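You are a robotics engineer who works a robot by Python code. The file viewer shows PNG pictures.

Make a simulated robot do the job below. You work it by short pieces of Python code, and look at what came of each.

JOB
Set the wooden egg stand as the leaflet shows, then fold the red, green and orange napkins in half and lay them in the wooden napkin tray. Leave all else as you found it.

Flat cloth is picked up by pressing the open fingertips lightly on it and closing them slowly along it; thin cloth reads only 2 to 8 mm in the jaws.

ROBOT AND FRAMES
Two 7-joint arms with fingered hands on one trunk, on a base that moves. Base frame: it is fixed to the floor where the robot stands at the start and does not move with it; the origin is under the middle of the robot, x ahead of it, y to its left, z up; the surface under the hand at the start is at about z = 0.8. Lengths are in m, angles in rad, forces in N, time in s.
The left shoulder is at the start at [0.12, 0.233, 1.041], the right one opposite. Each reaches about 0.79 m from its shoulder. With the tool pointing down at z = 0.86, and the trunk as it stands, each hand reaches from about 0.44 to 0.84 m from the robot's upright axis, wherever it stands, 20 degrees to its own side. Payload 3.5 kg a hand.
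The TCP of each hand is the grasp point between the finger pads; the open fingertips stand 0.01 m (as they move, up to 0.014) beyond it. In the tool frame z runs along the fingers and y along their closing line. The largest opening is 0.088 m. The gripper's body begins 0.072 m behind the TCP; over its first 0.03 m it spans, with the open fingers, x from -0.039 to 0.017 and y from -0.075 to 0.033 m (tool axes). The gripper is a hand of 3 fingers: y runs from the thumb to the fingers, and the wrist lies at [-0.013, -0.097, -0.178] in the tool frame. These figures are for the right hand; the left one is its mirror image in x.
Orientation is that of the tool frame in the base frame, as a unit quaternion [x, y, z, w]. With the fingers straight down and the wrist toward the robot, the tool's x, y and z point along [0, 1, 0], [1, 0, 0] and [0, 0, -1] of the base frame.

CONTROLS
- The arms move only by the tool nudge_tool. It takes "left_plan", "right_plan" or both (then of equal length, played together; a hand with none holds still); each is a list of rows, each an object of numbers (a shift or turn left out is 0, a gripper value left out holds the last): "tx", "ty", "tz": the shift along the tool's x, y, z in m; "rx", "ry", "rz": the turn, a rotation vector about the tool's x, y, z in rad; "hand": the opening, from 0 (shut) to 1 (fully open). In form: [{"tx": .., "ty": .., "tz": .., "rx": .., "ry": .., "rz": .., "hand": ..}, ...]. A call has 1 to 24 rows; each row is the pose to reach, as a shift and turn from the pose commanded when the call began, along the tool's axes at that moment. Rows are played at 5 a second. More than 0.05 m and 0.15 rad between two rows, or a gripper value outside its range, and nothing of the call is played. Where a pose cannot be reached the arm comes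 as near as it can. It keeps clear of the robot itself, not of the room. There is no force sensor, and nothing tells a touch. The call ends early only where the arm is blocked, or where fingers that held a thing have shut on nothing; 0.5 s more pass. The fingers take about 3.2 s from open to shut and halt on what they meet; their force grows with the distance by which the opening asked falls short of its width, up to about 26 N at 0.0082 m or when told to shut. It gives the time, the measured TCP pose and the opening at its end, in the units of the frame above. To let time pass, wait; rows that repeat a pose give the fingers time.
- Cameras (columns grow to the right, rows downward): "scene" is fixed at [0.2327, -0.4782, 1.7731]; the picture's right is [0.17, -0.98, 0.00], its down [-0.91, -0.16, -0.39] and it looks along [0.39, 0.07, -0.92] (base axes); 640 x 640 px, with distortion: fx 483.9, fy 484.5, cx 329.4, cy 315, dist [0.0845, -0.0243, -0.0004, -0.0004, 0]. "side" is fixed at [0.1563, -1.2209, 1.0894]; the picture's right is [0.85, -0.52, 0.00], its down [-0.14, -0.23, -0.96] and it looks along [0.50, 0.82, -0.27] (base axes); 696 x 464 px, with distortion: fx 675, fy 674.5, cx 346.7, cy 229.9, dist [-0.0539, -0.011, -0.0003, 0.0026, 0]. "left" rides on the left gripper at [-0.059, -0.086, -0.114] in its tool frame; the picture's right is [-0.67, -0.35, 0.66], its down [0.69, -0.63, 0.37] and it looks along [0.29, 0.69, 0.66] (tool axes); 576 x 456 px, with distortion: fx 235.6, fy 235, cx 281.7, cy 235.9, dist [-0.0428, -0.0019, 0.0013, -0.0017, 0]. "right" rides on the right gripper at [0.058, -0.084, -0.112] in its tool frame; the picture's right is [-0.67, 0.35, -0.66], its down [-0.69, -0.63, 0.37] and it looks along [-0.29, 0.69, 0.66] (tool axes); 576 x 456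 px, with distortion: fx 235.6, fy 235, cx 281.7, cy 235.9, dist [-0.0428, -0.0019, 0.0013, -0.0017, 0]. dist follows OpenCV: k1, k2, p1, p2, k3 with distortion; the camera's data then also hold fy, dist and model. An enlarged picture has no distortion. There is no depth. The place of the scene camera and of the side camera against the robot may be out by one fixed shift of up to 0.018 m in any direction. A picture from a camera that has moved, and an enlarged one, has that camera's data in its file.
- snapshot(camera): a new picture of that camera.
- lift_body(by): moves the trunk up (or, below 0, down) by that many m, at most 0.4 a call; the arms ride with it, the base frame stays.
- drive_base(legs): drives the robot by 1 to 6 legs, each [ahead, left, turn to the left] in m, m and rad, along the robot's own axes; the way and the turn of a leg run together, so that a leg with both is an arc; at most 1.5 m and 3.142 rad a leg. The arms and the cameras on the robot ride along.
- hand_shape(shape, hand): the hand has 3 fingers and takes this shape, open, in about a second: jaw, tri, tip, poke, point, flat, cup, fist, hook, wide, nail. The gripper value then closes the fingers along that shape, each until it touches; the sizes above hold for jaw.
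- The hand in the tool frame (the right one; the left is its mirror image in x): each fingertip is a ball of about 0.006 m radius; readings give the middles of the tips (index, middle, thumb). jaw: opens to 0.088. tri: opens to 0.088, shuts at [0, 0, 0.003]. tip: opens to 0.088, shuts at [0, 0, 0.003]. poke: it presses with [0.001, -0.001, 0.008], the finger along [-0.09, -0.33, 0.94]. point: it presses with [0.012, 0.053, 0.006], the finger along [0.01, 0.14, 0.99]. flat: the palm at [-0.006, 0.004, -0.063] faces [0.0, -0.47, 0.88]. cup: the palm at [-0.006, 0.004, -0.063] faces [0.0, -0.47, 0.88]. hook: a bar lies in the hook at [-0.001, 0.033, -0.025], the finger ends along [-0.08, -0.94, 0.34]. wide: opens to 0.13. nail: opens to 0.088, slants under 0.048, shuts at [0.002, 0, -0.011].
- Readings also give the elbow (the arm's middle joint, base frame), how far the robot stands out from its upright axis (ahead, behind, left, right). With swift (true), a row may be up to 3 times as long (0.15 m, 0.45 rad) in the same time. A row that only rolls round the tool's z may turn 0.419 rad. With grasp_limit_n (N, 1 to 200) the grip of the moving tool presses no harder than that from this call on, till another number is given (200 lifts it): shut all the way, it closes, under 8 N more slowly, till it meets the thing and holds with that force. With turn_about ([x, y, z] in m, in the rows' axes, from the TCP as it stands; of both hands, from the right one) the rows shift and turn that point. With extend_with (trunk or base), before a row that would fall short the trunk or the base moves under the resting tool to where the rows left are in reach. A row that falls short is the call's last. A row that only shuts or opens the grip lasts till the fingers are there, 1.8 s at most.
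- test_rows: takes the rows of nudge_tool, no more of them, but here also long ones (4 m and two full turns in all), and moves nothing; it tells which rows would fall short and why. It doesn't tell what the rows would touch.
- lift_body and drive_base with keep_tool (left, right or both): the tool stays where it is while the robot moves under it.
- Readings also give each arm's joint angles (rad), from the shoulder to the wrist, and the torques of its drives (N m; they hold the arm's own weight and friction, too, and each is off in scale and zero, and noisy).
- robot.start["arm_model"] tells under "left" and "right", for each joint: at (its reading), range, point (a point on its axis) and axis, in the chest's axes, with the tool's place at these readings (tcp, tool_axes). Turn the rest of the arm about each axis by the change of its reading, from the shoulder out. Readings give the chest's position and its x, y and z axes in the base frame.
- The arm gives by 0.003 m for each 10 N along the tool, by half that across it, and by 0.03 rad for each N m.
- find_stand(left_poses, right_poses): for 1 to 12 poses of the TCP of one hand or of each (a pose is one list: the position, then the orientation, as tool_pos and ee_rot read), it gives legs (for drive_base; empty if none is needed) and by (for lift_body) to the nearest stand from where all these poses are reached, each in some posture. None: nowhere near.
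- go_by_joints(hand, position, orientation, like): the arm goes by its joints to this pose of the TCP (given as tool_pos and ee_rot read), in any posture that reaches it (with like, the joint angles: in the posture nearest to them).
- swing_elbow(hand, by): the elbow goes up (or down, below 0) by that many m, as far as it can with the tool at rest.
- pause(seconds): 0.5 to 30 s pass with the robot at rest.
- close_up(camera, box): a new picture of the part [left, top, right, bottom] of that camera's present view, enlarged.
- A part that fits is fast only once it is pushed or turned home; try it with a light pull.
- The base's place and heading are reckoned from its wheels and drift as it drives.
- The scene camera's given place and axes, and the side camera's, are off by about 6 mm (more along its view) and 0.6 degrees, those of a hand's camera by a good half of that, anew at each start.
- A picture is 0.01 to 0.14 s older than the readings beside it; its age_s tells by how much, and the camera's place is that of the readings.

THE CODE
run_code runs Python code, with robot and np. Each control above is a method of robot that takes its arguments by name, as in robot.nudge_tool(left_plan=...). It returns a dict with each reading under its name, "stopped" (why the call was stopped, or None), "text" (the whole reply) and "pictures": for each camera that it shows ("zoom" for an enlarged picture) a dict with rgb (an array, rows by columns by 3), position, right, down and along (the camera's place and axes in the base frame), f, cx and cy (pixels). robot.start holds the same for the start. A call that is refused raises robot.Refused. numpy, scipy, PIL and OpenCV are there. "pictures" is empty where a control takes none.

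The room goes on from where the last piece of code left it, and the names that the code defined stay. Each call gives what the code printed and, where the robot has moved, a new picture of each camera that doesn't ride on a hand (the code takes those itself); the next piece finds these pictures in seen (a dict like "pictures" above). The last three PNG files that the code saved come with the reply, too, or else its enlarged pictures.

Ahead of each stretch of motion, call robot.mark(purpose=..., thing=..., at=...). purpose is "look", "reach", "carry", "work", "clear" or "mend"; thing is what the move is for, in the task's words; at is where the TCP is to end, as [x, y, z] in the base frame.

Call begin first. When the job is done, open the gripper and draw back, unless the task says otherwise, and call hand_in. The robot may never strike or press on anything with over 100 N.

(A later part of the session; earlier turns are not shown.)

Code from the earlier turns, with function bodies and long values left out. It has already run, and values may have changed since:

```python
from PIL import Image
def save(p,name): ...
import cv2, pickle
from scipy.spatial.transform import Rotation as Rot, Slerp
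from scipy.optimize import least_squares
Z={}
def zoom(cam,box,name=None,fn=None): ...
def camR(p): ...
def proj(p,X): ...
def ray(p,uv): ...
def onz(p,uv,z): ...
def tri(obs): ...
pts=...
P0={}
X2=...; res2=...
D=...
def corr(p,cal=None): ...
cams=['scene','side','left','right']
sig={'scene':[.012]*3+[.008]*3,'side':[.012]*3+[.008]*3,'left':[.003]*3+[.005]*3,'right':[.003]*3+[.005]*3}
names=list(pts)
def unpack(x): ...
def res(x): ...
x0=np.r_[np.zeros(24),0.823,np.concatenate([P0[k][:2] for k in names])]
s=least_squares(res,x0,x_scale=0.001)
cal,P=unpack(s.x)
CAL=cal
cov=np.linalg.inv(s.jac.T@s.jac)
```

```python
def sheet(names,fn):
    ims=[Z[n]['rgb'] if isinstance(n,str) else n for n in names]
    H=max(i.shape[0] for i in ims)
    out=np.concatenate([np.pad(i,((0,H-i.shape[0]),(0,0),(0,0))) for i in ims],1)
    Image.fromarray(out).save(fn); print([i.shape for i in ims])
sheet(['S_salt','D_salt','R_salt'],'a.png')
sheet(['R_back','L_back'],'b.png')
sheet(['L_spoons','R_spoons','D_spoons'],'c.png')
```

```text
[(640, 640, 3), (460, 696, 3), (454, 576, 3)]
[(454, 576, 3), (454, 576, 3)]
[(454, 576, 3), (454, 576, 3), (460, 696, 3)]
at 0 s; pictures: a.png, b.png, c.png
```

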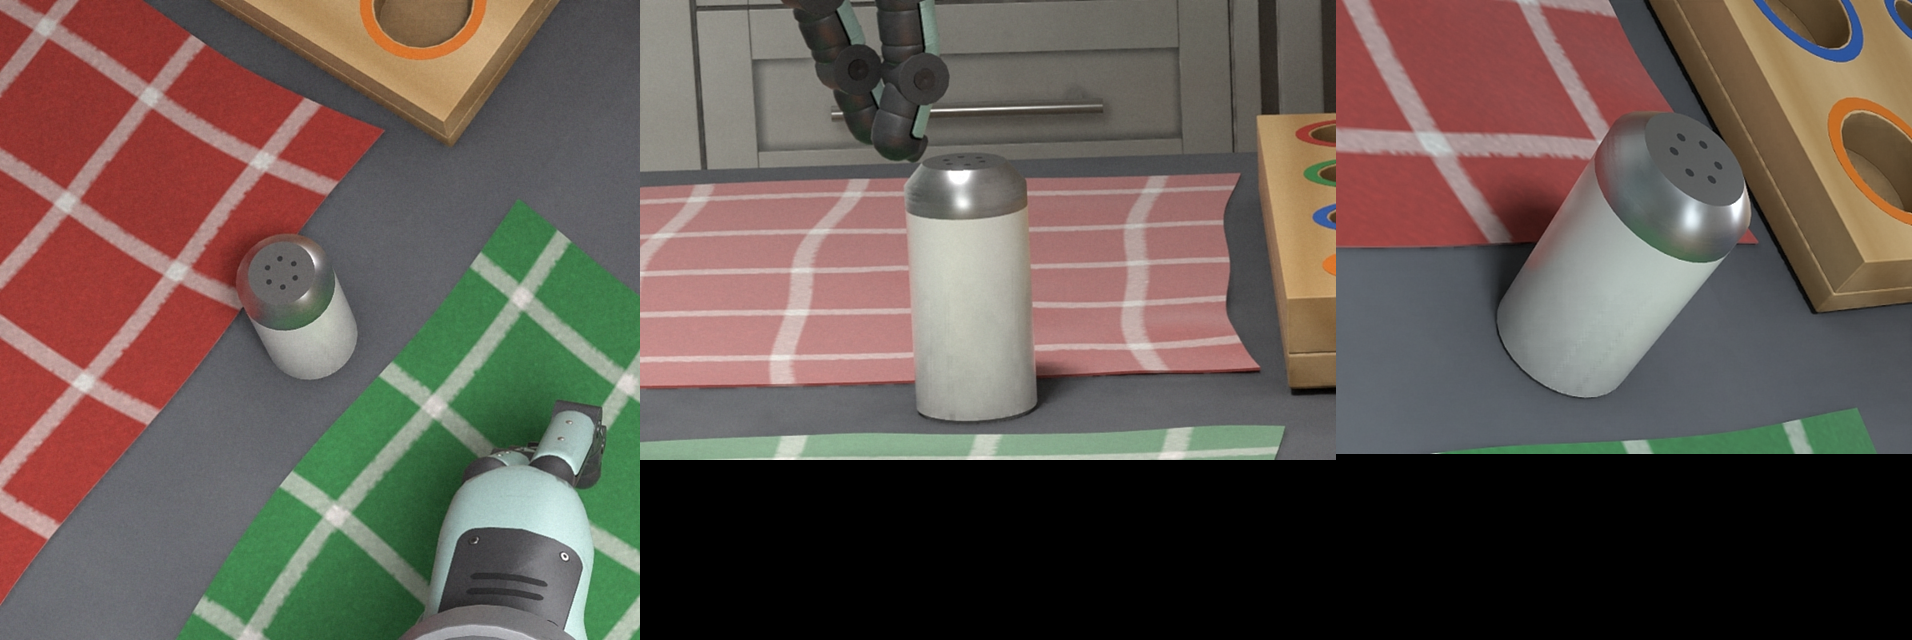

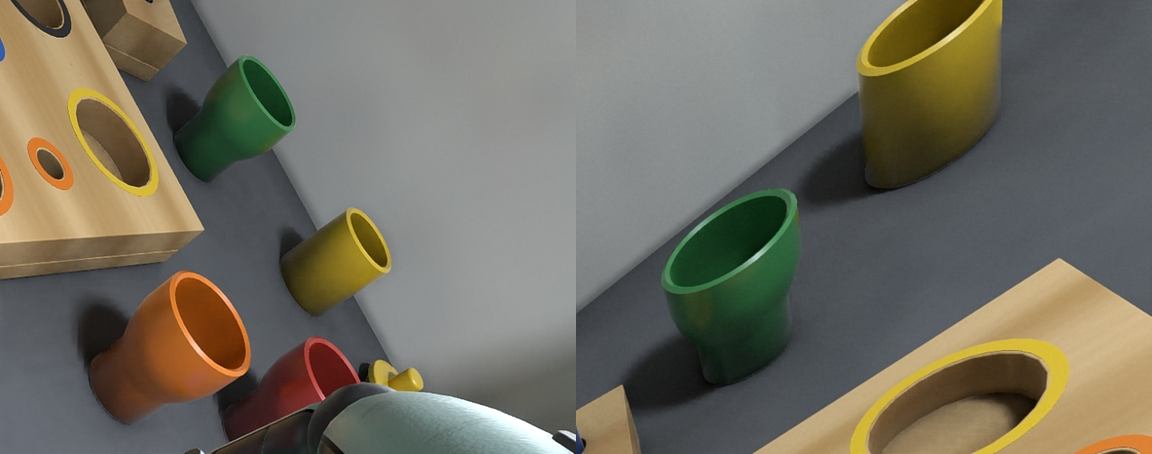

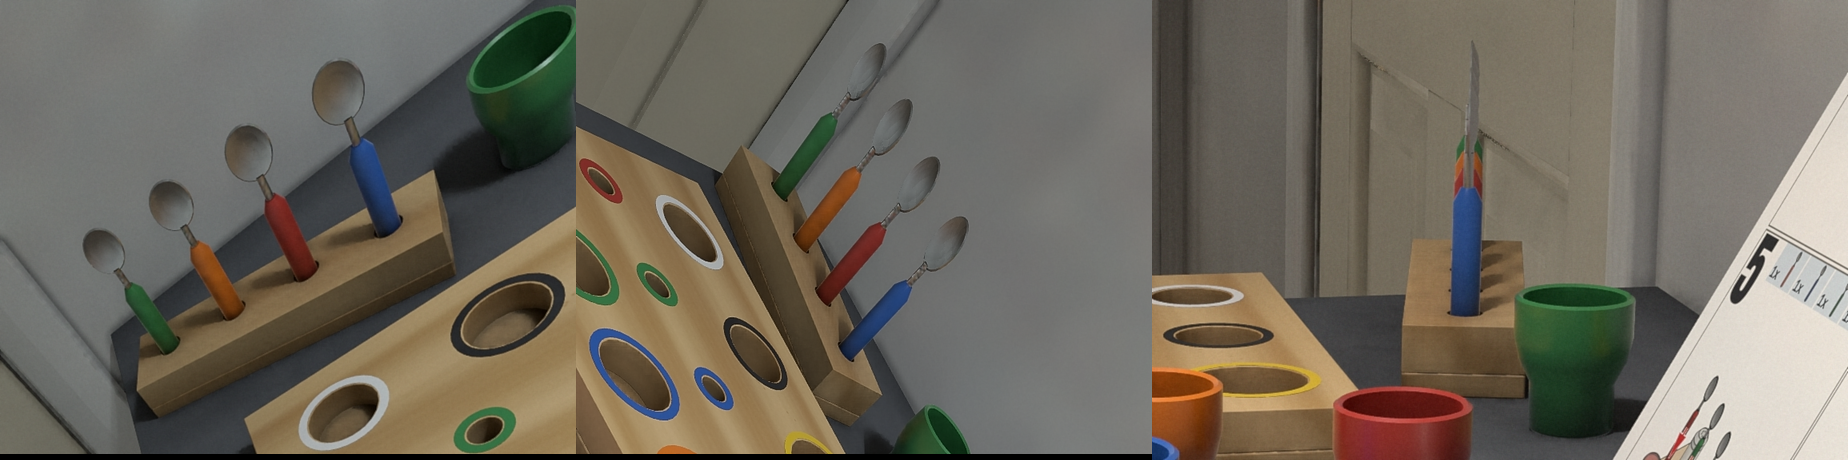

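```python
OBS={k:[(c+'_board',uv) for c,uv in o.items()] for k,o in pts.items()}
FREE={
'salt':[('S_salt',(281.5,273)),('D_salt',(963.5-640,161)),('R_salt',(1697-1336,158.5))],
'pepper':[('S_mid',(451.5,496)),('D_mid',(93.5,230.5)),('D_board',(276.5,330))],
'cgreen':[('S_back',(111.5,137)),('D_mid',(610,56)),('R_back',(267,95)),('L_back',(731-576,240))],
'pot':[('S_back',(349,157.5)),('R_back',(369,241))],
'cred':[('S_back',(305,503.5)),('S_mid',(347.5,87.5)),('D_mid',(439,164))],
'corange':[('S_mid',(153,191.5)),('D_mid',(191.5,144)),('R_back',(211,323)),('D_board',(389.5,231))],
'cblue':[('S_mid',(305.5,360)),('D_mid',(142,211.5))],
'knob':[('S_back',(536.5,238)),('R_back',(414,379))],
'hblue':[('S_spoons',(388.5,448)),('L_spoons',(388,226)),('R_spoons',(850-576,350))],
'hred':[('S_spoons',(316.5,383)),('L_spoons',(305,270)),('R_spoons',(826-576,295))],
'horange':[('S_spoons',(246,318)),('L_spoons',(232,310)),('R_spoons',(803-576,241))],
'hgreen':[('S_spoons',(177,256)),('L_spoons',(168,345)),('R_spoons',(781-576,188))],
'tblue':[('S_spoons',(359,291)),('L_spoons',(331,59)),('R_spoons',(966-576,217)),('D_spoons',(1472-1152,40))],
'nblue':[('S_spoons',(377,367)),('L_spoons',(356,140)),('R_spoons',(909-576,283)),('D_spoons',(1466-1152,187))],
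'napg':[('S_salt',(519,200)),('D_salt',(1284-640,426)),('R_salt',(1859-1336,408))],
'napr':[('S_salt',(384,130)),('D_salt',(1260-640,368)),('R_salt',(1757-1336,241))],
'bb':[('S_salt',(449,146)),('D_salt',(1289-640,388)),('R_salt',(1818-1336,310))],
}
W={k:(3 if k[0] in 'htn' and not k.startswith('nap') else 1.2) for k in FREE}
def BA(verbose=True):
    global CAL,P
    fn=list(FREE); n=len(names)
    def unpack(x):
        cal={c:x[6*i:6*i+6] for i,c in enumerate(cams)}
        P={k:np.r_[x[25+2*i:27+2*i],x[24]] for i,k in enumerate(names)}
        for i,k in enumerate(fn): P[k]=x[25+2*n+3*i:28+2*n+3*i]
        return cal,P
    used=set(a for o in list(OBS.values())+list(FREE.values()) for a,_ in o)
    def res(x):
        cal,P=unpack(x); r=[]
        Q={a:corr(Z[a],cal) for a in used}
        for k,o in list(OBS.items())+list(FREE.items()):
            for a,uv in o: r+=list((proj(Q[a],P[k])[0]-uv)/W.get(k,0.8))
        for c in cams: r+=list(cal[c]/sig[c])
        return np.array(r)
    x0=np.r_[np.concatenate([CAL[c] for c in cams]),P['red'][2],np.concatenate([P[k][:2] for k in names]),np.concatenate([tri([(corr(Z[a]),np.array(uv)) for a,uv in FREE[k]])[0] for k in fn])]
    s=least_squares(res,x0,x_scale=0.001,loss='soft_l1')
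    CAL,P=unpack(s.x)
    if verbose:
        print(np.std(s.fun[:-24]))
        for c in cams: print(c,CAL[c].round(4))
        for k in P: print(k,P[k].round(4),[tuple((proj(corr(Z[a]),P[k])[0]-uv).round(1).tolist()) for a,uv in (FREE.get(k) or OBS[k])])
        cov=np.linalg.inv(s.jac.T@s.jac); print(np.sqrt(np.diag(cov))[24:31])
BA()
def wid(a,X,px):
    q=corr(Z[a]); return px*((X-q['position'])@q['along'])/q['f']
print('cup top',wid('D_mid',P['cred'],138),'base',wid('D_mid',P['cred'],96),'salt',wid('D_salt',P['salt'],121),'pepper',wid('D_mid',P['pepper'],112),'pot',wid('S_back',P['pot'],103),'lid',wid('S_back',P['knob'],100),'knob',wid('S_back',P['knob'],35),'spoon',wid('D_spoons',P['hblue'],29))
for k,px,po in [('red',74,90),('yellow',86,105),('white',66,83),('sblue',29,46)]: print(k,wid('S_board',P[k],px),wid('S_board',P[k],po))
```

```text
1.0232437737832076
scene [-0.0074 -0.0045 -0.0016 -0.0038  0.0005 -0.0131]
side [-0.0018 -0.0017  0.0122  0.0012 -0.0038 -0.0012]
left [-0.0003  0.0002  0.0085 -0.     -0.0052  0.0012]
right [ 0.0019  0.0036 -0.0027 -0.0034  0.0047  0.0036]
white [ 0.8083 -0.163   0.8207] [(-0.6, 0.2), (-0.1, 0.2), (0.3, 0.2), (-0.0, -0.1)]
black [ 0.7783 -0.2322  0.8207] [(-0.4, 0.5), (-0.3, 0.6), (-0.0, 0.2), (0.2, 0.4)]
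yellow [ 0.7481 -0.3021  0.8207] [(-0.9, 0.5), (0.2, 0.3), (0.4, 0.7)]
sred [ 0.7616 -0.1291  0.8207] [(0.7, 0.3), (-0.3, -0.4), (-0.1, 0.6), (0.9, -0.5)]
sgreen [ 0.7383 -0.1827  0.8207] [(0.3, 0.0), (-0.3, -0.3), (-0.1, 0.3), (0.4, -0.0)]
sblue [ 0.7151 -0.2367  0.8207] [(0.6, 0.2), (-0.8, -0.3), (-0.3, 0.3), (1.0, 0.1)]
sorange [ 0.6917 -0.2903  0.8207] [(0.3, -0.3), (-0.4, -0.3), (-0.0, -0.3)]
red [ 0.7135 -0.1085  0.8207] [(-0.6, 0.6), (1.3, 0.8), (-0.2, -0.3), (-0.5, 0.9)]
green [ 0.6896 -0.1621  0.8207] [(-0.6, -0.4), (0.9, 0.1), (0.3, 0.1), (-0.9, -0.9)]
blue [ 0.6666 -0.2158  0.8207] [(-0.4, -0.8), (0.7, -0.1), (-0.5, 0.5), (-0.1, 0.5)]
orange [ 0.6431 -0.2696  0.8207] [(-0.5, -0.1), (0.4, 0.4), (-0.1, -0.1), (-0.3, 1.0)]
c_bl [ 0.8611 -0.1367  0.8207] [(-0.0, -0.5), (-0.8, 0.3), (0.1, -0.0), (-0.0, -0.9)]
c_br [ 0.7648 -0.3582  0.8207] [(1.5, -0.3), (0.1, -0.4), (-0.6, -1.0)]
c_fr [ 0.5987 -0.2869  0.8207] [(3.8, 1.5), (-0.6, -0.6), (-0.4, -0.7)]
c_fl [ 0.6953 -0.0652  0.8207] [(1.1, 0.3), (0.2, -1.0), (0.2, -0.6), (-0.1, 0.5)]
salt [ 0.5215 -0.2526  0.8615] [(0.2, 0.0), (-0.1, 0.2), (0.1, -0.2)]
pepper [ 0.5539 -0.5018  0.8614] [(-0.4, 0.6), (0.8, -0.9), (-0.1, 0.5)]
cgreen [ 0.8737 -0.3391  0.8454] [(0.7, 0.4), (-0.3, 0.5), (0.8, -1.0), (-0.3, 0.2)]
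pot [ 0.8832 -0.4368  0.8397] [(0.3, 0.2), (-0.2, -0.5)]
cred [ 0.7185 -0.4417  0.8455] [(0.6, -0.5), (-0.3, 0.1), (-0.3, 0.1)]
corange [ 0.6629 -0.3748  0.8455] [(-0.5, -0.3), (0.2, -0.0), (0.5, 0.3), (-0.3, 0.3)]
cblue [ 0.6038 -0.4425  0.8458] [(0.2, -0.4), (-0.4, 0.1)]
knob [ 0.8711 -0.5185  0.8178] [(0.0, 0.0), (-0.0, -0.0)]
hblue [ 0.8822 -0.2578  0.8241] [(-0.5, -1.4), (1.2, -1.2), (-3.3, 0.4)]
hred [ 0.9086 -0.2227  0.8244] [(-0.5, -1.6), (2.2, -0.6), (-2.0, 0.1)]
horange [ 0.9358 -0.1871  0.8243] [(-0.9, -1.4), (2.1, -0.6), (-1.3, 0.4)]
hgreen [ 0.9616 -0.1518  0.8249] [(-1.6, -1.3), (2.2, -0.8), (-0.6, 1.0)]
tblue [ 0.8825 -0.2565  0.921 ] [(3.3, 0.7), (-6.3, -0.6), (3.1, -2.2), (-2.7, 33.7)]
nblue [ 0.8823 -0.2577  0.8759] [(-0.8, 0.1), (2.3, 1.7), (-0.4, 0.3), (1.9, -2.4)]
napg [ 0.5836 -0.3151  0.7942] [(0.5, -0.4), (0.1, -0.7), (-1.2, 0.5)]
napr [ 0.6023 -0.2609  0.7942] [(-0.2, -0.0), (0.0, 0.0), (0.1, 0.1)]
bb [ 0.5992 -0.2864  0.7954] [(1.2, 0.9), (0.9, -0.9), (-2.2, -0.2)]
[0.00499791 0.00587539 0.0031009  0.00559844 0.00314452 0.00538053
 0.00336777]
cup top 0.04591886678725818 base 0.031943559504179604 salt 0.032235210521254595 pepper 0.03204890126843503 pot 0.0425873431688988 lid 0.04170888486623364 knob 0.014598109703181776 spoon 0.01196516543908037
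red 0.038742301775157945 0.0471190156724894
yellow 0.04503119209904995 0.05497994384186332
white 0.03560847057462169 0.04478034935899394
sblue 0.015068196938029672 0.023901277901702236
at 0 s; pictures: none, as the robot has not moved
```

```python
S0=dict(robot.start['pictures']['scene']); S0['cam']='scene'
D0=dict(robot.start['pictures']['side']); D0['cam']='side'
from PIL import ImageDraw
def ortho(p,z,xr,yr,res=0.001,ang=0.0,grid=0.1):
    # picture up = +u (ahead), picture right = -v
    c,s=np.cos(ang),np.sin(ang)
    us=np.arange(xr[1],xr[0],-res); vs=np.arange(yr[1],yr[0],-res)
    U,V=np.meshgrid(us,vs,indexing='ij')
    X=np.stack([c*U-s*V,s*U+c*V,np.full(U.shape,z)],-1).reshape(-1,3)
    uv=proj(corr(p),X).reshape(U.shape+(2,)).astype(np.float32)
    im=cv2.remap(p['rgb'],uv[...,0],uv[...,1],cv2.INTER_CUBIC)
    I=Image.fromarray(im); d=ImageDraw.Draw(I)
    if grid:
        for u in np.arange(np.ceil(xr[0]/grid)*grid,xr[1],grid):
            r=(xr[1]-u)/res; d.line([(0,r),(12,r)],fill=(255,255,0)); d.text((14,r-5),'%.2f'%u,fill=(255,255,0))
            for v in np.arange(np.ceil(yr[0]/grid)*grid,yr[1],grid):
                cc=(yr[1]-v)/res; d.line([(cc-3,r),(cc+3,r)],fill=(0,255,255)); d.line([(cc,r-3),(cc,r+3)],fill=(0,255,255))
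        for v in np.arange(np.ceil(yr[0]/grid)*grid,yr[1],grid):
            cc=(yr[1]-v)/res; d.text((cc-12,2),'%.2f'%v,fill=(255,255,0))
    return np.array(I)
q=corr(S0)
for nm,uv in dict(fl=(78,362),fr=(466,634),bl=(261,151),b2=(415,229),r1=(582,392),r2=(490,632)).items(): print(nm,onz(q,uv,0.794).round(3))
ANG=np.radians(-23.3)
Image.fromarray(ortho(S0,0.794,(0.2,1.15),(-0.85,0.45),ang=ANG)).save('a.png')
Image.fromarray(ortho(S0,0.25,(-0.3,0.8),(-0.6,0.5),res=0.002,ang=0)).save('b.png')
z=zoom('scene',[0,400,320,640],None,'c.png')
```

```text
fl [[0.464 0.104 0.794]]
fr [[ 0.115 -0.716  0.794]]
bl [[ 1.075 -0.15   0.794]]
b2 [[ 0.904 -0.562  0.794]]
r1 [[ 0.566 -0.928  0.794]]
r2 [[ 0.125 -0.755  0.794]]
at 0 s; pictures: a.png, b.png, c.png
```

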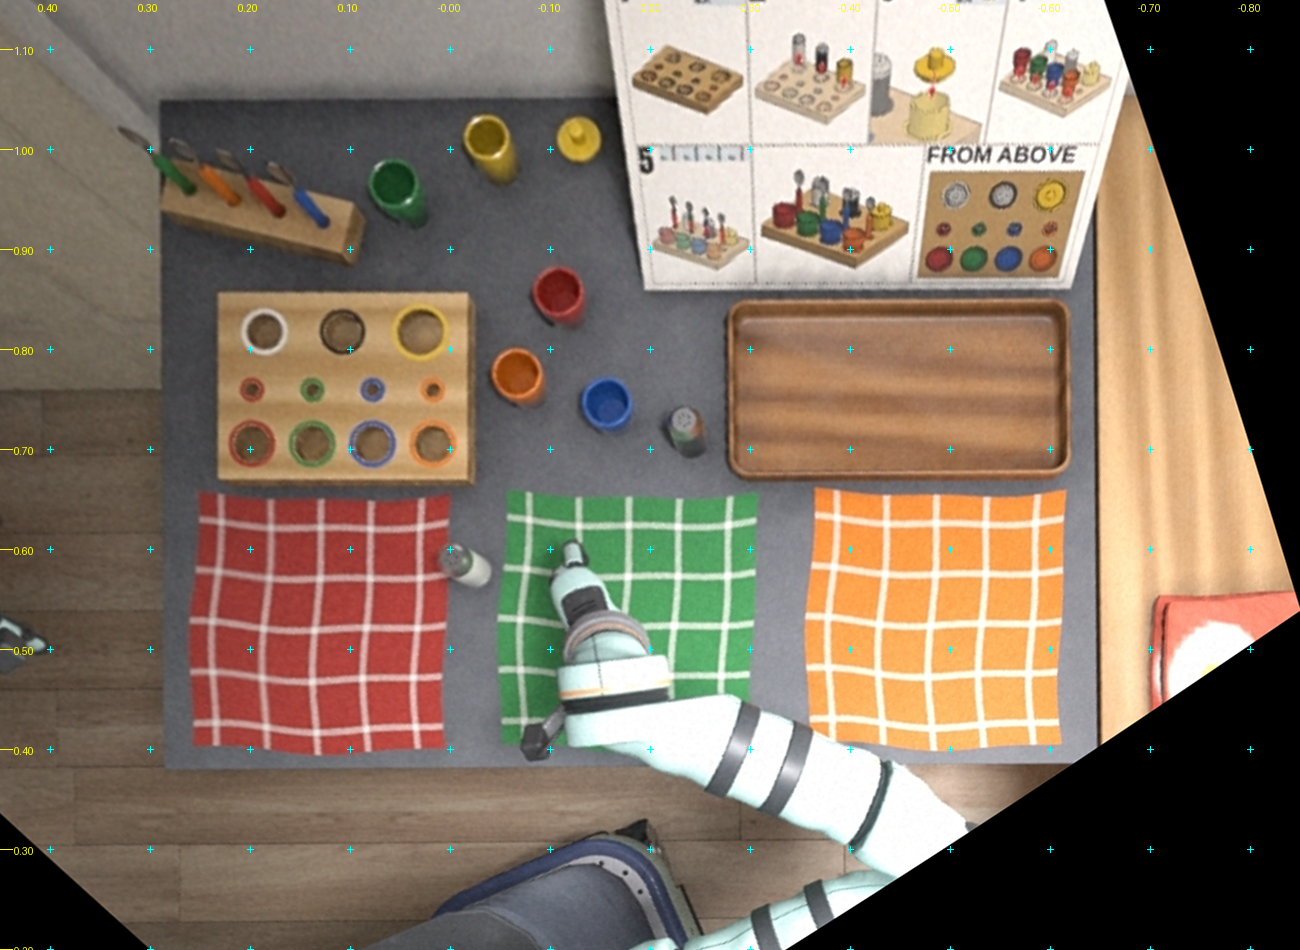

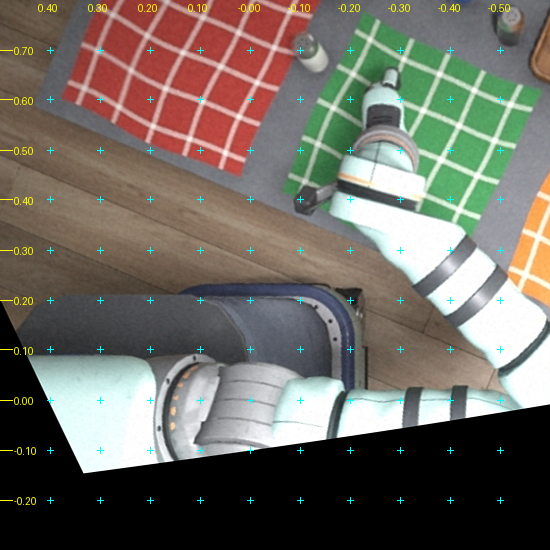

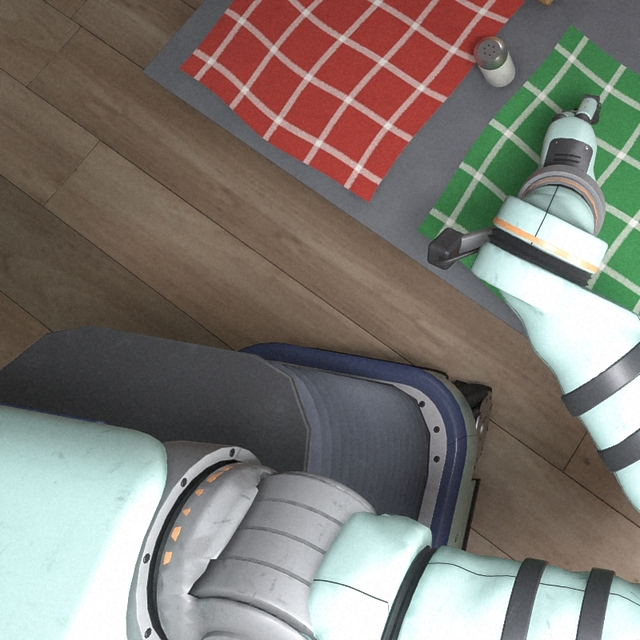

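```python
AM=robot.start['arm_model']
def fk(hand,q,full=False):
    m=AM[hand]; R=np.eye(3); t=np.zeros(3); ps=[]; ax=[]
    for a,p,q0,qi in zip(m['axis'],m['point'],m['at'],q):
        a=np.array(a)/np.linalg.norm(a); p=np.array(p)
        ps.append(R@p+t); ax.append(R@a)
        Ri=Rot.from_rotvec(a*(qi-q0)).as_matrix()
        t=R@(p-Ri@p)+t; R=R@Ri
    T=np.array(m['tool_axes']).T
    U,_,Vt=np.linalg.svd(T); T=U@Vt
    out=(R@np.array(m['tcp'])+t, R@T)
    return out+(np.array(ps),np.array(ax)) if full else out
def chest(st): return np.array(st['chest position']),np.array(st['chest axes']).T
st=robot.start
cp,cR=chest(st)
for h in ('left','right'):
    p,R,ps,ax=fk(h,st[h+'_joint angles'],True); print(cp+cR@p, (cR@R).round(2)); print((cp+ps@cR.T).round(3))
Rt=Rot.from_euler('z',ANG).as_matrix()
def T2B(u,v,z): return Rt@np.array([u,v,z])
def B2T(X): return np.array(X)@Rt
def down(yaw=0.0,pitch=0.0,roll=0.0):
    # yaw relative to the table's ahead; pitch>0: fingers lean ahead
    R0=np.array([[0,1,0],[1,0,0],[0,0,-1.]])
    return Rot.from_euler('z',ANG+yaw).as_matrix()@Rot.from_euler('y',-pitch).as_matrix()@Rot.from_euler('x',roll).as_matrix()@R0
def pose(X,R): return [float(a) for a in list(X)+list(Rot.from_matrix(R).as_quat())]
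for k in P: print(k,B2T(P[k]).round(3))
for k in ['knob','pot']:
    r=robot.find_stand(right_poses=[pose(P[k],down())]); print(k,r)
r=robot.find_stand(right_poses=[pose(P[k],down()) for k in ['knob','pot','salt','pepper','white','black','yellow','cgreen']],left_poses=[pose(P[k]+[0,0,0.05],down()) for k in ['hgreen','hblue','sred','sorange']]); print(r)
```

```text
[0.5717831  0.02390787 1.04015197] [[-0.  1.  0.]
 [ 1.  0. -0.]
 [-0.  0. -1.]]
[[0.095 0.173 1.025]
 [0.12  0.233 1.042]
 [0.209 0.251 1.042]
 [0.42  0.27  1.06 ]
 [0.457 0.198 1.111]
 [0.474 0.037 1.218]
 [0.507 0.037 1.174]]
[ 0.40333048 -0.35363997  0.90966311] [[-0.  1.  0.]
 [ 1.  0. -0.]
 [-0.  0. -1.]]
[[ 0.095 -0.173  1.025]
 [ 0.089 -0.24   1.028]
 [ 0.079 -0.33   1.029]
 [ 0.084 -0.542  1.04 ]
 [ 0.168 -0.5    1.059]
 [ 0.306 -0.366  1.087]
 [ 0.339 -0.366  1.043]]
white [0.807 0.17  0.821]
black [0.807 0.095 0.821]
yellow [0.807 0.018 0.821]
sred [0.751 0.183 0.821]
sgreen [0.75  0.124 0.821]
sblue [0.75  0.065 0.821]
sorange [0.75  0.007 0.821]
red [0.698 0.183 0.821]
green [0.698 0.124 0.821]
blue [0.698 0.065 0.821]
orange [0.697 0.007 0.821]
c_bl [0.845 0.215 0.821]
c_br [ 0.844 -0.026  0.821]
c_fr [ 0.663 -0.027  0.821]
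c_fl [0.664 0.215 0.821]
salt [ 0.579 -0.026  0.861]
pepper [ 0.707 -0.242  0.861]
cgreen [0.937 0.034 0.845]
pot [ 0.984 -0.052  0.84 ]
cred [ 0.835 -0.122  0.846]
corange [ 0.757 -0.082  0.846]
cblue [ 0.73  -0.168  0.846]
knob [ 1.005 -0.132  0.818]
hblue [0.912 0.112 0.824]
hred [0.923 0.155 0.824]
horange [0.933 0.198 0.824]
hgreen [0.943 0.241 0.825]
tblue [0.912 0.113 0.921]
nblue [0.912 0.112 0.876]
napg [ 0.661 -0.059  0.794]
napr [ 0.656 -0.001  0.794]
bb [ 0.664 -0.026  0.795]
knob {'stopped': None, 'text': 'legs: [[0.825, 0.225, 0.0], [0.0, 0.0, -0.262]]\nby: 0.0', 'legs': [[0.825, 0.225, 0.0], [0.0, 0.0, -0.262]], 'by': 0.0, 'pictures': {}}
pot {'stopped': None, 'text': 'legs: [[0.15, -0.075, 0.0], [0.0, 0.0, 1.047]]\nby: 0.0', 'legs': [[0.15, -0.075, 0.0], [0.0, 0.0, 1.047]], 'by': 0.0, 'pictures': {}}
{'stopped': None, 'text': 'legs: None\nby: None', 'legs': None, 'by': None, 'pictures': {}}
at 0 s; pictures: scene, side
```

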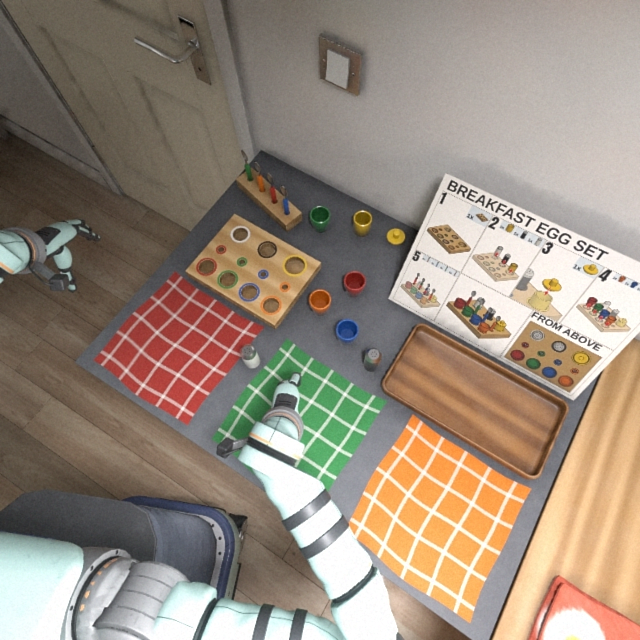

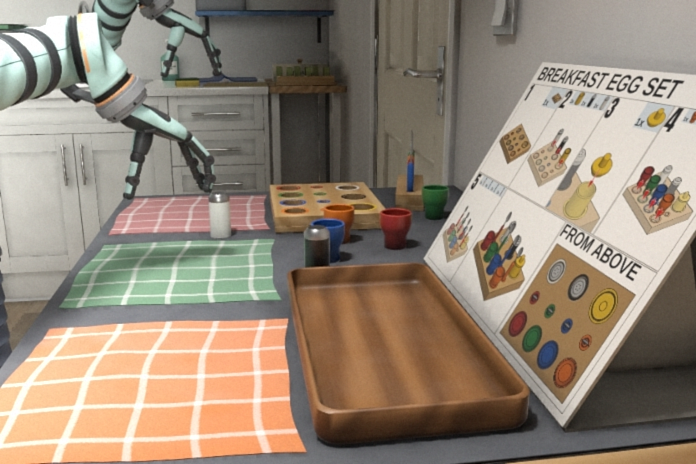

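```python
ST=dict(robot.start)
def upd(r):
    for k,v in r.items():
        if k not in('pictures','text'): ST[k]=v
    return r
def tool(h): return np.array(ST[h+'_tool_pos']),Rot.from_quat(ST[h+'_ee_rot']).as_matrix()
def row(X0,R0,X,R,g=None):
    t=R0.T@(np.array(X)-X0); r=Rot.from_matrix(R0.T@R).as_rotvec()
    d=dict(tx=float(t[0]),ty=float(t[1]),tz=float(t[2]),rx=float(r[0]),ry=float(r[1]),rz=float(r[2]))
    if g is not None: d['hand']=float(g)
    return d
X0,R0=tool('right')
for x in (0.78,0.82,0.86,0.90,0.94):
    r=robot.test_rows(right_plan=[row(X0,R0,[x,-0.233,0.82],down(-ANG))]); print(x,r['text'])
```

```text
0.78 every row is in reach
right fingertips at the last pose, as now bent (base frame): [[0.828, -0.227, 0.82], [0.829, -0.241, 0.819], [0.729, -0.232, 0.821]]
0.82 right hand would fall short: row 1 (row 1: the arm is stretched; short by 0.014 m and 0.0 rad; the last pose is in reach with the trunk moved by -0.05 m; with extend_with the robot looks for a place from which the rows are in reach)
right fingertips at the last pose, as now bent (base frame): [[0.868, -0.227, 0.82], [0.869, -0.241, 0.819], [0.769, -0.232, 0.821]]
0.86 right hand would fall short: row 1 (row 1: the arm is stretched; short by 0.056 m and 0.0 rad; no clear posture reaches the last pose from here; it does with the base 0.1 m ahead and 0.0 to the left; with extend_with the robot looks for a place from which the rows are in reach)
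right fingertips at the last pose, as now bent (base frame): [[0.908, -0.227, 0.82], [0.909, -0.241, 0.819], [0.809, -0.232, 0.821]]
0.9 right hand would fall short: row 1 (row 1: the arm is stretched; short by 0.098 m and 0.0 rad; no clear posture reaches the last pose from here; it does with the base 0.2 m ahead and 0.0 to the left; with extend_with the robot looks for a place from which the rows are in reach)
right fingertips at the last pose, as now bent (base frame): [[0.948, -0.227, 0.82], [0.949, -0.241, 0.819], [0.849, -0.232, 0.821]]
0.94 right hand would fall short: row 1 (row 1: the arm is stretched; short by 0.139 m and 0.0 rad; no clear posture reaches the last pose from here; it does with the base 0.2 m ahead and 0.0 to the left; with extend_with the robot looks for a place from which the rows are in reach)
right fingertips at the last pose, as now bent (base frame): [[0.988, -0.227, 0.82], [0.989, -0.241, 0.819], [0.889, -0.232, 0.821]]
at 0 s; pictures: scene, side
```

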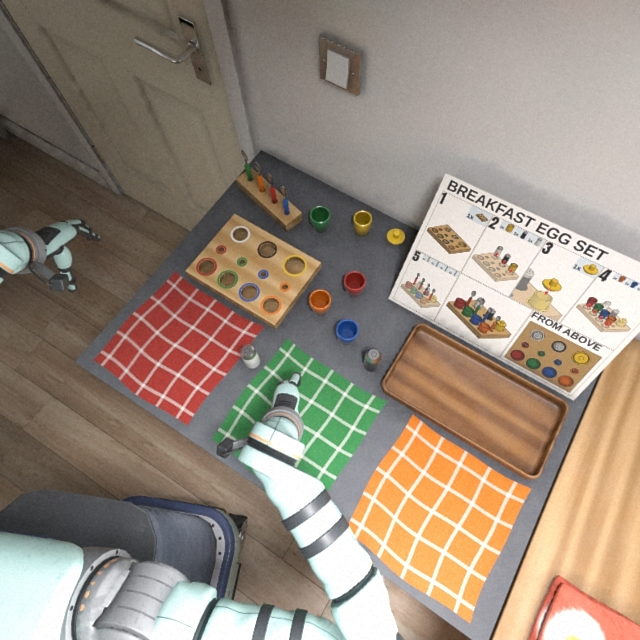

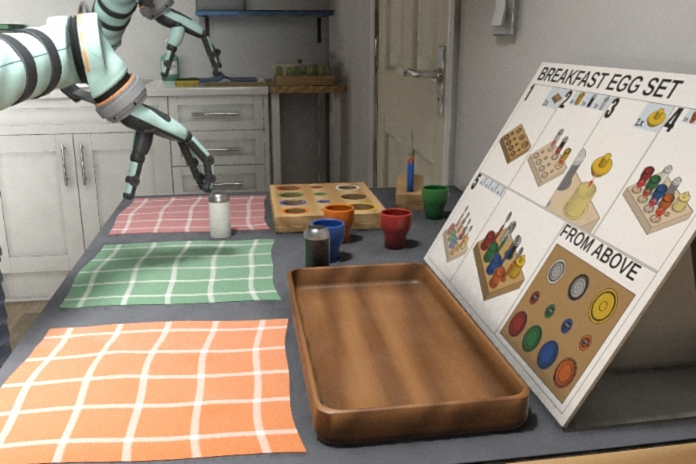

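```python
def tr(h,X,R):
    X0,R0=tool(h)
    r=robot.test_rows(**{h+'_plan':[row(X0,R0,X,R)]}); return r['text'].split('\n')[0].replace('; with extend_with the robot looks for a place from which the rows are in reach','')
for x in (0.83,0.84,0.85): print(x,tr('right',[x,-0.233,0.82],down(-ANG)))
for pit in (10,20,30):
  for x in (0.86,0.88,0.90): print(pit,x,tr('right',[x,-0.233,0.82],down(-ANG,np.radians(pit))))
print(tr('right',[0.3,-0.233,0.80],down(-ANG)))
print(tr('right',[0.4,-0.125,0.80],down(-ANG)))
```

```text
0.83 right hand would fall short: row 1 (row 1: the arm is stretched; short by 0.025 m and 0.0 rad; the last pose is in reach with the trunk moved by -0.05 m)
0.84 right hand would fall short: row 1 (row 1: the arm is stretched; short by 0.035 m and 0.0 rad; the last pose is in reach with the trunk moved by -0.1 m)
0.85 right hand would fall short: row 1 (row 1: the arm is stretched; short by 0.046 m and 0.0 rad; the last pose is in reach with the trunk moved by -0.1 m)
10 0.86 right hand would fall short: row 1 (row 1: the arm is stretched; short by 0.029 m and 0.017 rad; the last pose is in reach with the trunk moved by -0.05 m)
10 0.88 right hand would fall short: row 1 (row 1: the arm is stretched; short by 0.05 m and 0.017 rad; the last pose is in reach with the trunk moved by -0.1 m)
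10 0.9 right hand would fall short: row 1 (row 1: the arm is stretched; short by 0.072 m and 0.017 rad; no clear posture reaches the last pose from here; it does with the base 0.2 m ahead and 0.0 to the left)
20 0.86 right hand would fall short: row 1 (row 1: the arm is stretched; short by 0.004 m and 0.0 rad; the last pose is in reach with the trunk moved by -0.1 m)
20 0.88 right hand would fall short: row 1 (row 1: the arm is stretched; short by 0.026 m and 0.017 rad; the last pose is in reach with the trunk moved by -0.05 m)
20 0.9 right hand would fall short: row 1 (row 1: the arm is stretched; short by 0.049 m and 0.035 rad; the last pose is in reach with the trunk moved by -0.1 m)
30 0.86 every row is in reach
30 0.88 right hand would fall short: row 1 (row 1: the arm is stretched; short by 0.008 m and 0.0 rad; the last pose is in reach with the trunk moved by -0.1 m)
30 0.9 right hand would fall short: row 1 (row 1: the arm is stretched; short by 0.03 m and 0.035 rad; the last pose is in reach with the trunk moved by -0.05 m)
right hand would fall short: row 1 (row 1: joint 4 at its end (1 is at the shoulder); short by 0.165 m and 0.0 rad; the last pose is in reach with the trunk moved by 0.15 m)
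right hand would fall short: row 1 (row 1: joint 1, 4 at its end (1 is at the shoulder); short by 0.18 m and 0.0 rad; the last pose is in reach with the trunk moved by 0.05 m)
at 0 s; pictures: scene, side
```

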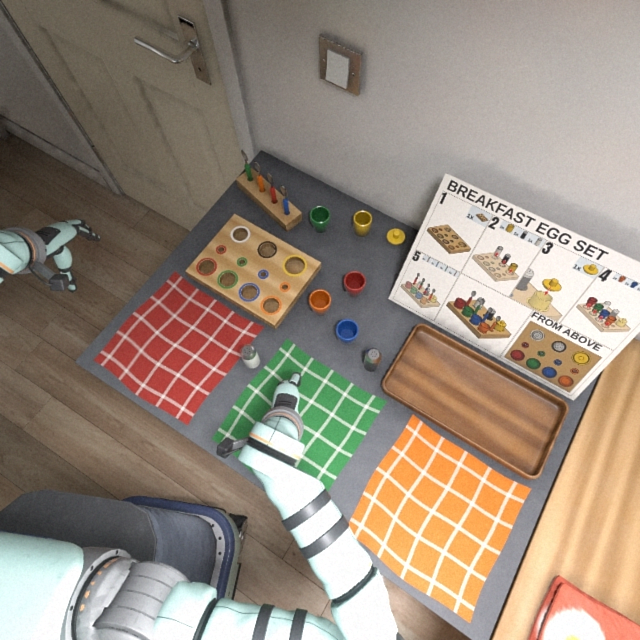

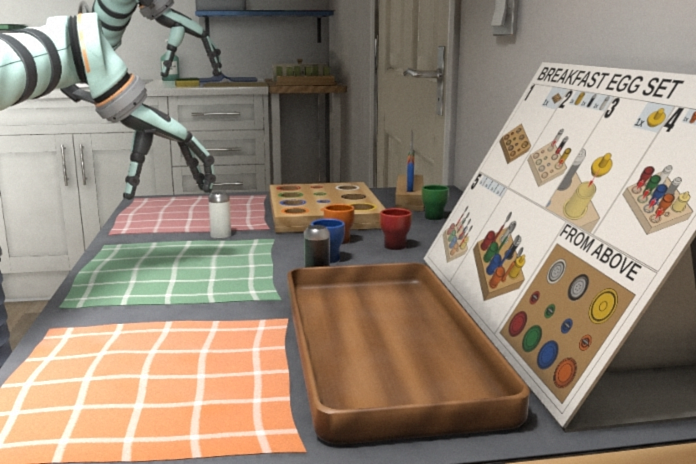

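```python
def stand(l=None,r=None):
    kw={}
    if l: kw['left_poses']=l
    if r: kw['right_poses']=r
    o=robot.find_stand(**kw)
    if o['legs'] is None: return None
    x,y,h=ST['robot x, y, heading']
    for a,b,t in o['legs']:
        x+=np.cos(h)*a-np.sin(h)*b; y+=np.sin(h)*a+np.cos(h)*b; h+=t
    return B2T([x,y,0])[:2].round(3),round(np.degrees(h-ANG),1),o['by']
for u in (0.86,0.89,0.92,0.95,0.98,1.0):
    print(u,stand([pose(T2B(u,0.25,0.83),down())],[pose(T2B(u,-0.15,0.83),down())]),stand(None,[pose(T2B(u,-0.13,0.82),down())]),stand(None,[pose(T2B(u,-0.13,0.82),down(0,0.25))]))
```

```text
0.86 (array([0.134, 0.057]), np.float64(8.3), -0.1) (array([ 0.095, -0.041]), np.float64(23.3), -0.1) (array([ 0.095, -0.041]), np.float64(23.3), 0.0)
0.89 (array([0.134, 0.057]), np.float64(8.3), -0.1) (array([ 0.095, -0.041]), np.float64(23.3), -0.1) (array([0.065, 0.028]), np.float64(23.3), -0.1)
0.92 (array([0.134, 0.057]), np.float64(8.3), -0.1) (array([ 0.095, -0.041]), np.float64(53.3), -0.1) (array([ 0.095, -0.041]), np.float64(23.3), -0.1)
0.95 (array([0.596, 0.501]), np.float64(-6.7), 0.1) (array([ 0.095, -0.041]), np.float64(53.3), -0.1) (array([ 0.095, -0.041]), np.float64(53.3), 0.0)
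0.98 (array([0.596, 0.501]), np.float64(-6.7), 0.0) (array([ 0.154, -0.179]), np.float64(83.3), 0.0) (array([ 0.095, -0.041]), np.float64(53.3), -0.1)
1.0 (array([0.596, 0.501]), np.float64(-6.7), 0.0) (array([ 0.154, -0.179]), np.float64(83.3), 0.0) (array([ 0.095, -0.041]), np.float64(53.3), -0.1)
at 0 s; pictures: scene, side
```

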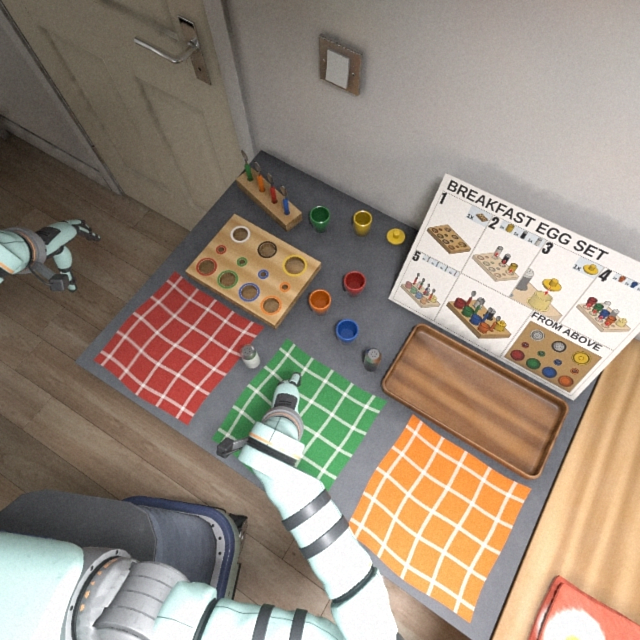

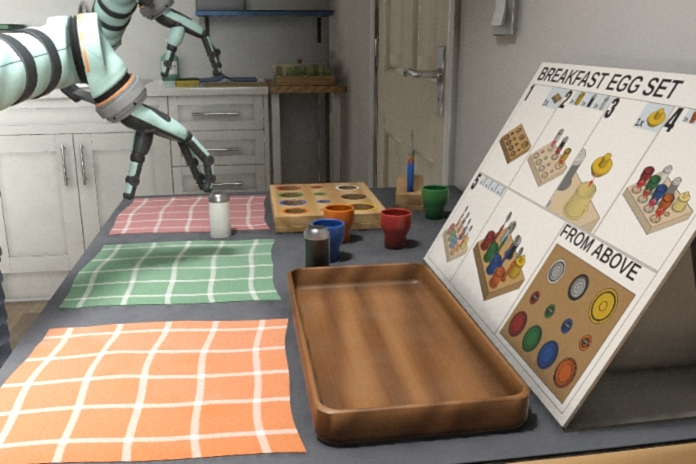

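```python
zoom('side',[0,10,250,220],'D_hand','a.png')
zoom('scene',[295,15,402,122],'S_sw'); zoom('right',[420,0,520,80],'R_sw')
zoom('side',[440,0,600,110],'D_sw')
sheet(['S_sw','R_sw','D_sw'],'b.png')
for nm,a,b in [('TL',(445,175),(543,62)),('BL',(389,298),(424,260)),('BR',(574,400),(563,428))]:
    X,r=tri([(corr(S0),np.array(a)),(corr(D0),np.array(b))]); print(nm,B2T(X).round(3),r)
zoom('left',[0,150,400,400],'L_hand','c.png')
```

```text
[(640, 640, 3), (454, 576, 3), (460, 696, 3)]
TL [ 1.008 -0.198  1.059] [array([ 0.4, -0.4]), array([-0.7,  0.5])]
BL [ 0.859 -0.197  0.797] [array([-0.4,  0.5]), array([ 0.9, -0.4])]
BR [ 0.86  -0.62   0.799] [array([-0.4,  0.4]), array([ 1.4, -0.6])]
at 0 s; pictures: a.png, b.png, c.png
```

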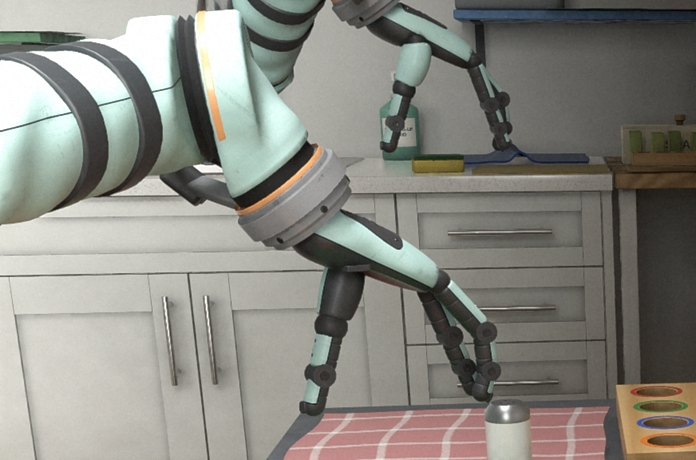

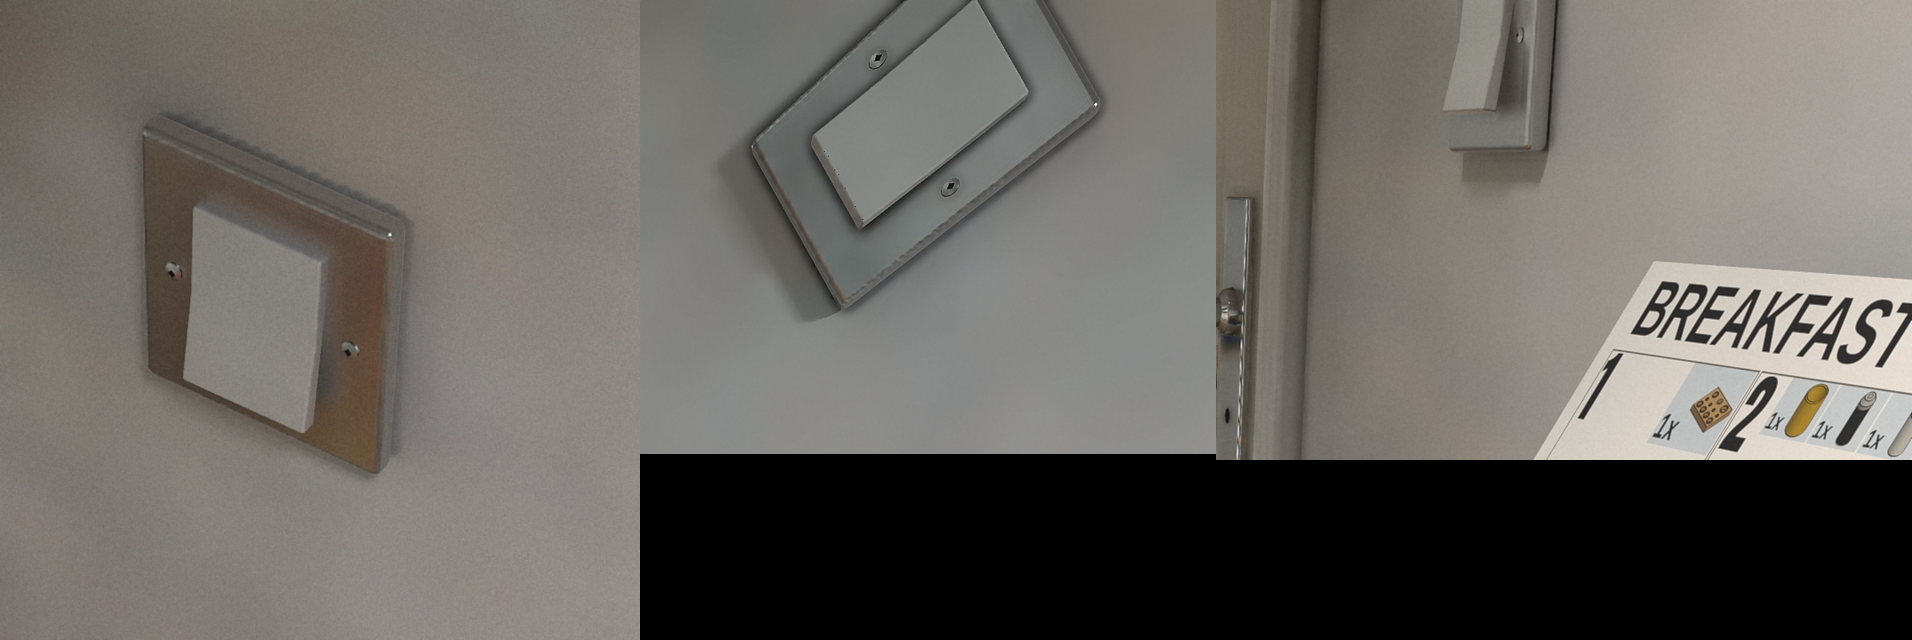

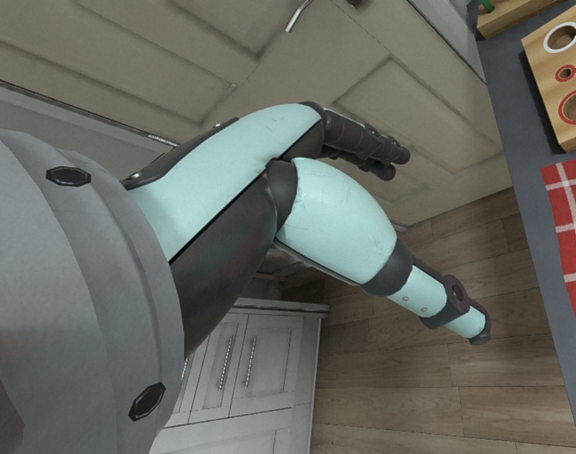

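```python
FREE['scrR']=[('S_sw',(349.5,349.5)),('R_sw',(950.5-640,186.5)),('D_sw',(1519.5-1216,35))]
FREE['scrL']=[('S_sw',(173.5,270.5)),('R_sw',(877.5-640,59))]
FREE['tblue']=FREE['tblue'][:3]
BA(False)
for c in cams: print(c,CAL[c].round(4))
for k in ['scrR','scrL','white','orange','napr','salt']: print(k,B2T(P[k]).round(4),[tuple((proj(corr(Z[a]),P[k])[0]-uv).round(1).tolist()) for a,uv in (FREE.get(k) or OBS[k])])
def tips(h):
    X,R=tool(h); return X+np.array(ST[h+'_fingertips'])@R.T
def draw(p,circ=(),balls=(),ptsl=(),scale=1):
    q=corr(p); I=Image.fromarray(p['rgb'])
    if scale!=1: I=I.resize((I.width*scale,I.height*scale),Image.LANCZOS)
    d=ImageDraw.Draw(I); f=lambda uv:(uv+0.5)*scale-0.5
    th=np.linspace(0,2*np.pi,49)
    for c in circ:
        C,r=c[0],c[1]; col=c[2] if len(c)>2 else (255,0,255)
        uv=f(proj(q,np.array(C)+r*np.c_[np.cos(th),np.sin(th),0*th]))
        for a in uv: d.ellipse([a[0]-.6,a[1]-.6,a[0]+.6,a[1]+.6],fill=col)
    for C,r in balls:
        n=C-q['position']; n/=np.linalg.norm(n); a=np.cross(n,[0,0,1.]); a/=np.linalg.norm(a); b=np.cross(n,a)
        uv=f(proj(q,C+r*(np.outer(np.cos(th),a)+np.outer(np.sin(th),b))))
        for a in uv[::2]: d.ellipse([a[0]-.6,a[1]-.6,a[0]+.6,a[1]+.6],fill=(255,255,0))
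    for C in ptsl:
        a=f(proj(q,C))[0]; d.line([a[0]-4,a[1],a[0]+4,a[1]],fill=(0,255,255)); d.line([a[0],a[1]-4,a[0],a[1]+4],fill=(0,255,255))
    return np.array(I)
zoom('side',[110,135,226,212],'D_tipR'); zoom('side',[135,20,251,97],'D_tipL')
zoom('right',[200,200,330,380],'R_tip'); zoom('left',[230,200,360,380],'L_tip')
zoom('scene',[20,205,127,312],'S_tipL')
bR=[(t,0.006) for t in tips('right')]; bL=[(t,0.006) for t in tips('left')]
sheet([draw(Z['D_tipR'],balls=bR),draw(Z['D_tipL'],balls=bL)],'a.png')
sheet([draw(Z['R_tip'],balls=bR),draw(Z['L_tip'],balls=bL),draw(Z['S_tipL'],balls=bL)],'b.png')
```

```text
scene [-0.0105 -0.0013 -0.0019 -0.0074 -0.0023 -0.0124]
side [-0.0026 -0.0028  0.0088  0.0018 -0.0049 -0.0005]
left [-0.0003  0.0001  0.0081  0.0002 -0.0033  0.002 ]
right [ 0.002   0.0031 -0.0023 -0.004   0.0048  0.0031]
scrR [1.048  0.028  1.1394] [(-0.2, 0.1), (-0.1, 0.1), (0.2, -0.5)]
scrL [1.0479 0.0907 1.1393] [(0.1, 0.0), (-0.0, -0.1)]
white [0.8075 0.1707 0.821 ] [(-0.7, 0.1), (0.1, 0.2), (0.3, 0.0), (-0.2, -0.0)]
orange [0.6976 0.0072 0.821 ] [(-0.3, 0.1), (0.4, 0.3), (-0.2, -0.1), (-0.2, 1.0)]
napr [ 0.6565 -0.001   0.7945] [(-0.4, 0.3), (0.4, -0.3), (-0.1, 0.3)]
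salt [ 0.5788 -0.0256  0.862 ] [(0.4, 0.3), (0.3, -0.2), (-0.3, -0.2)]
[(460, 696, 3), (460, 696, 3)]
[(454, 576, 3), (454, 576, 3), (640, 640, 3)]
at 0 s; pictures: a.png, b.png
```

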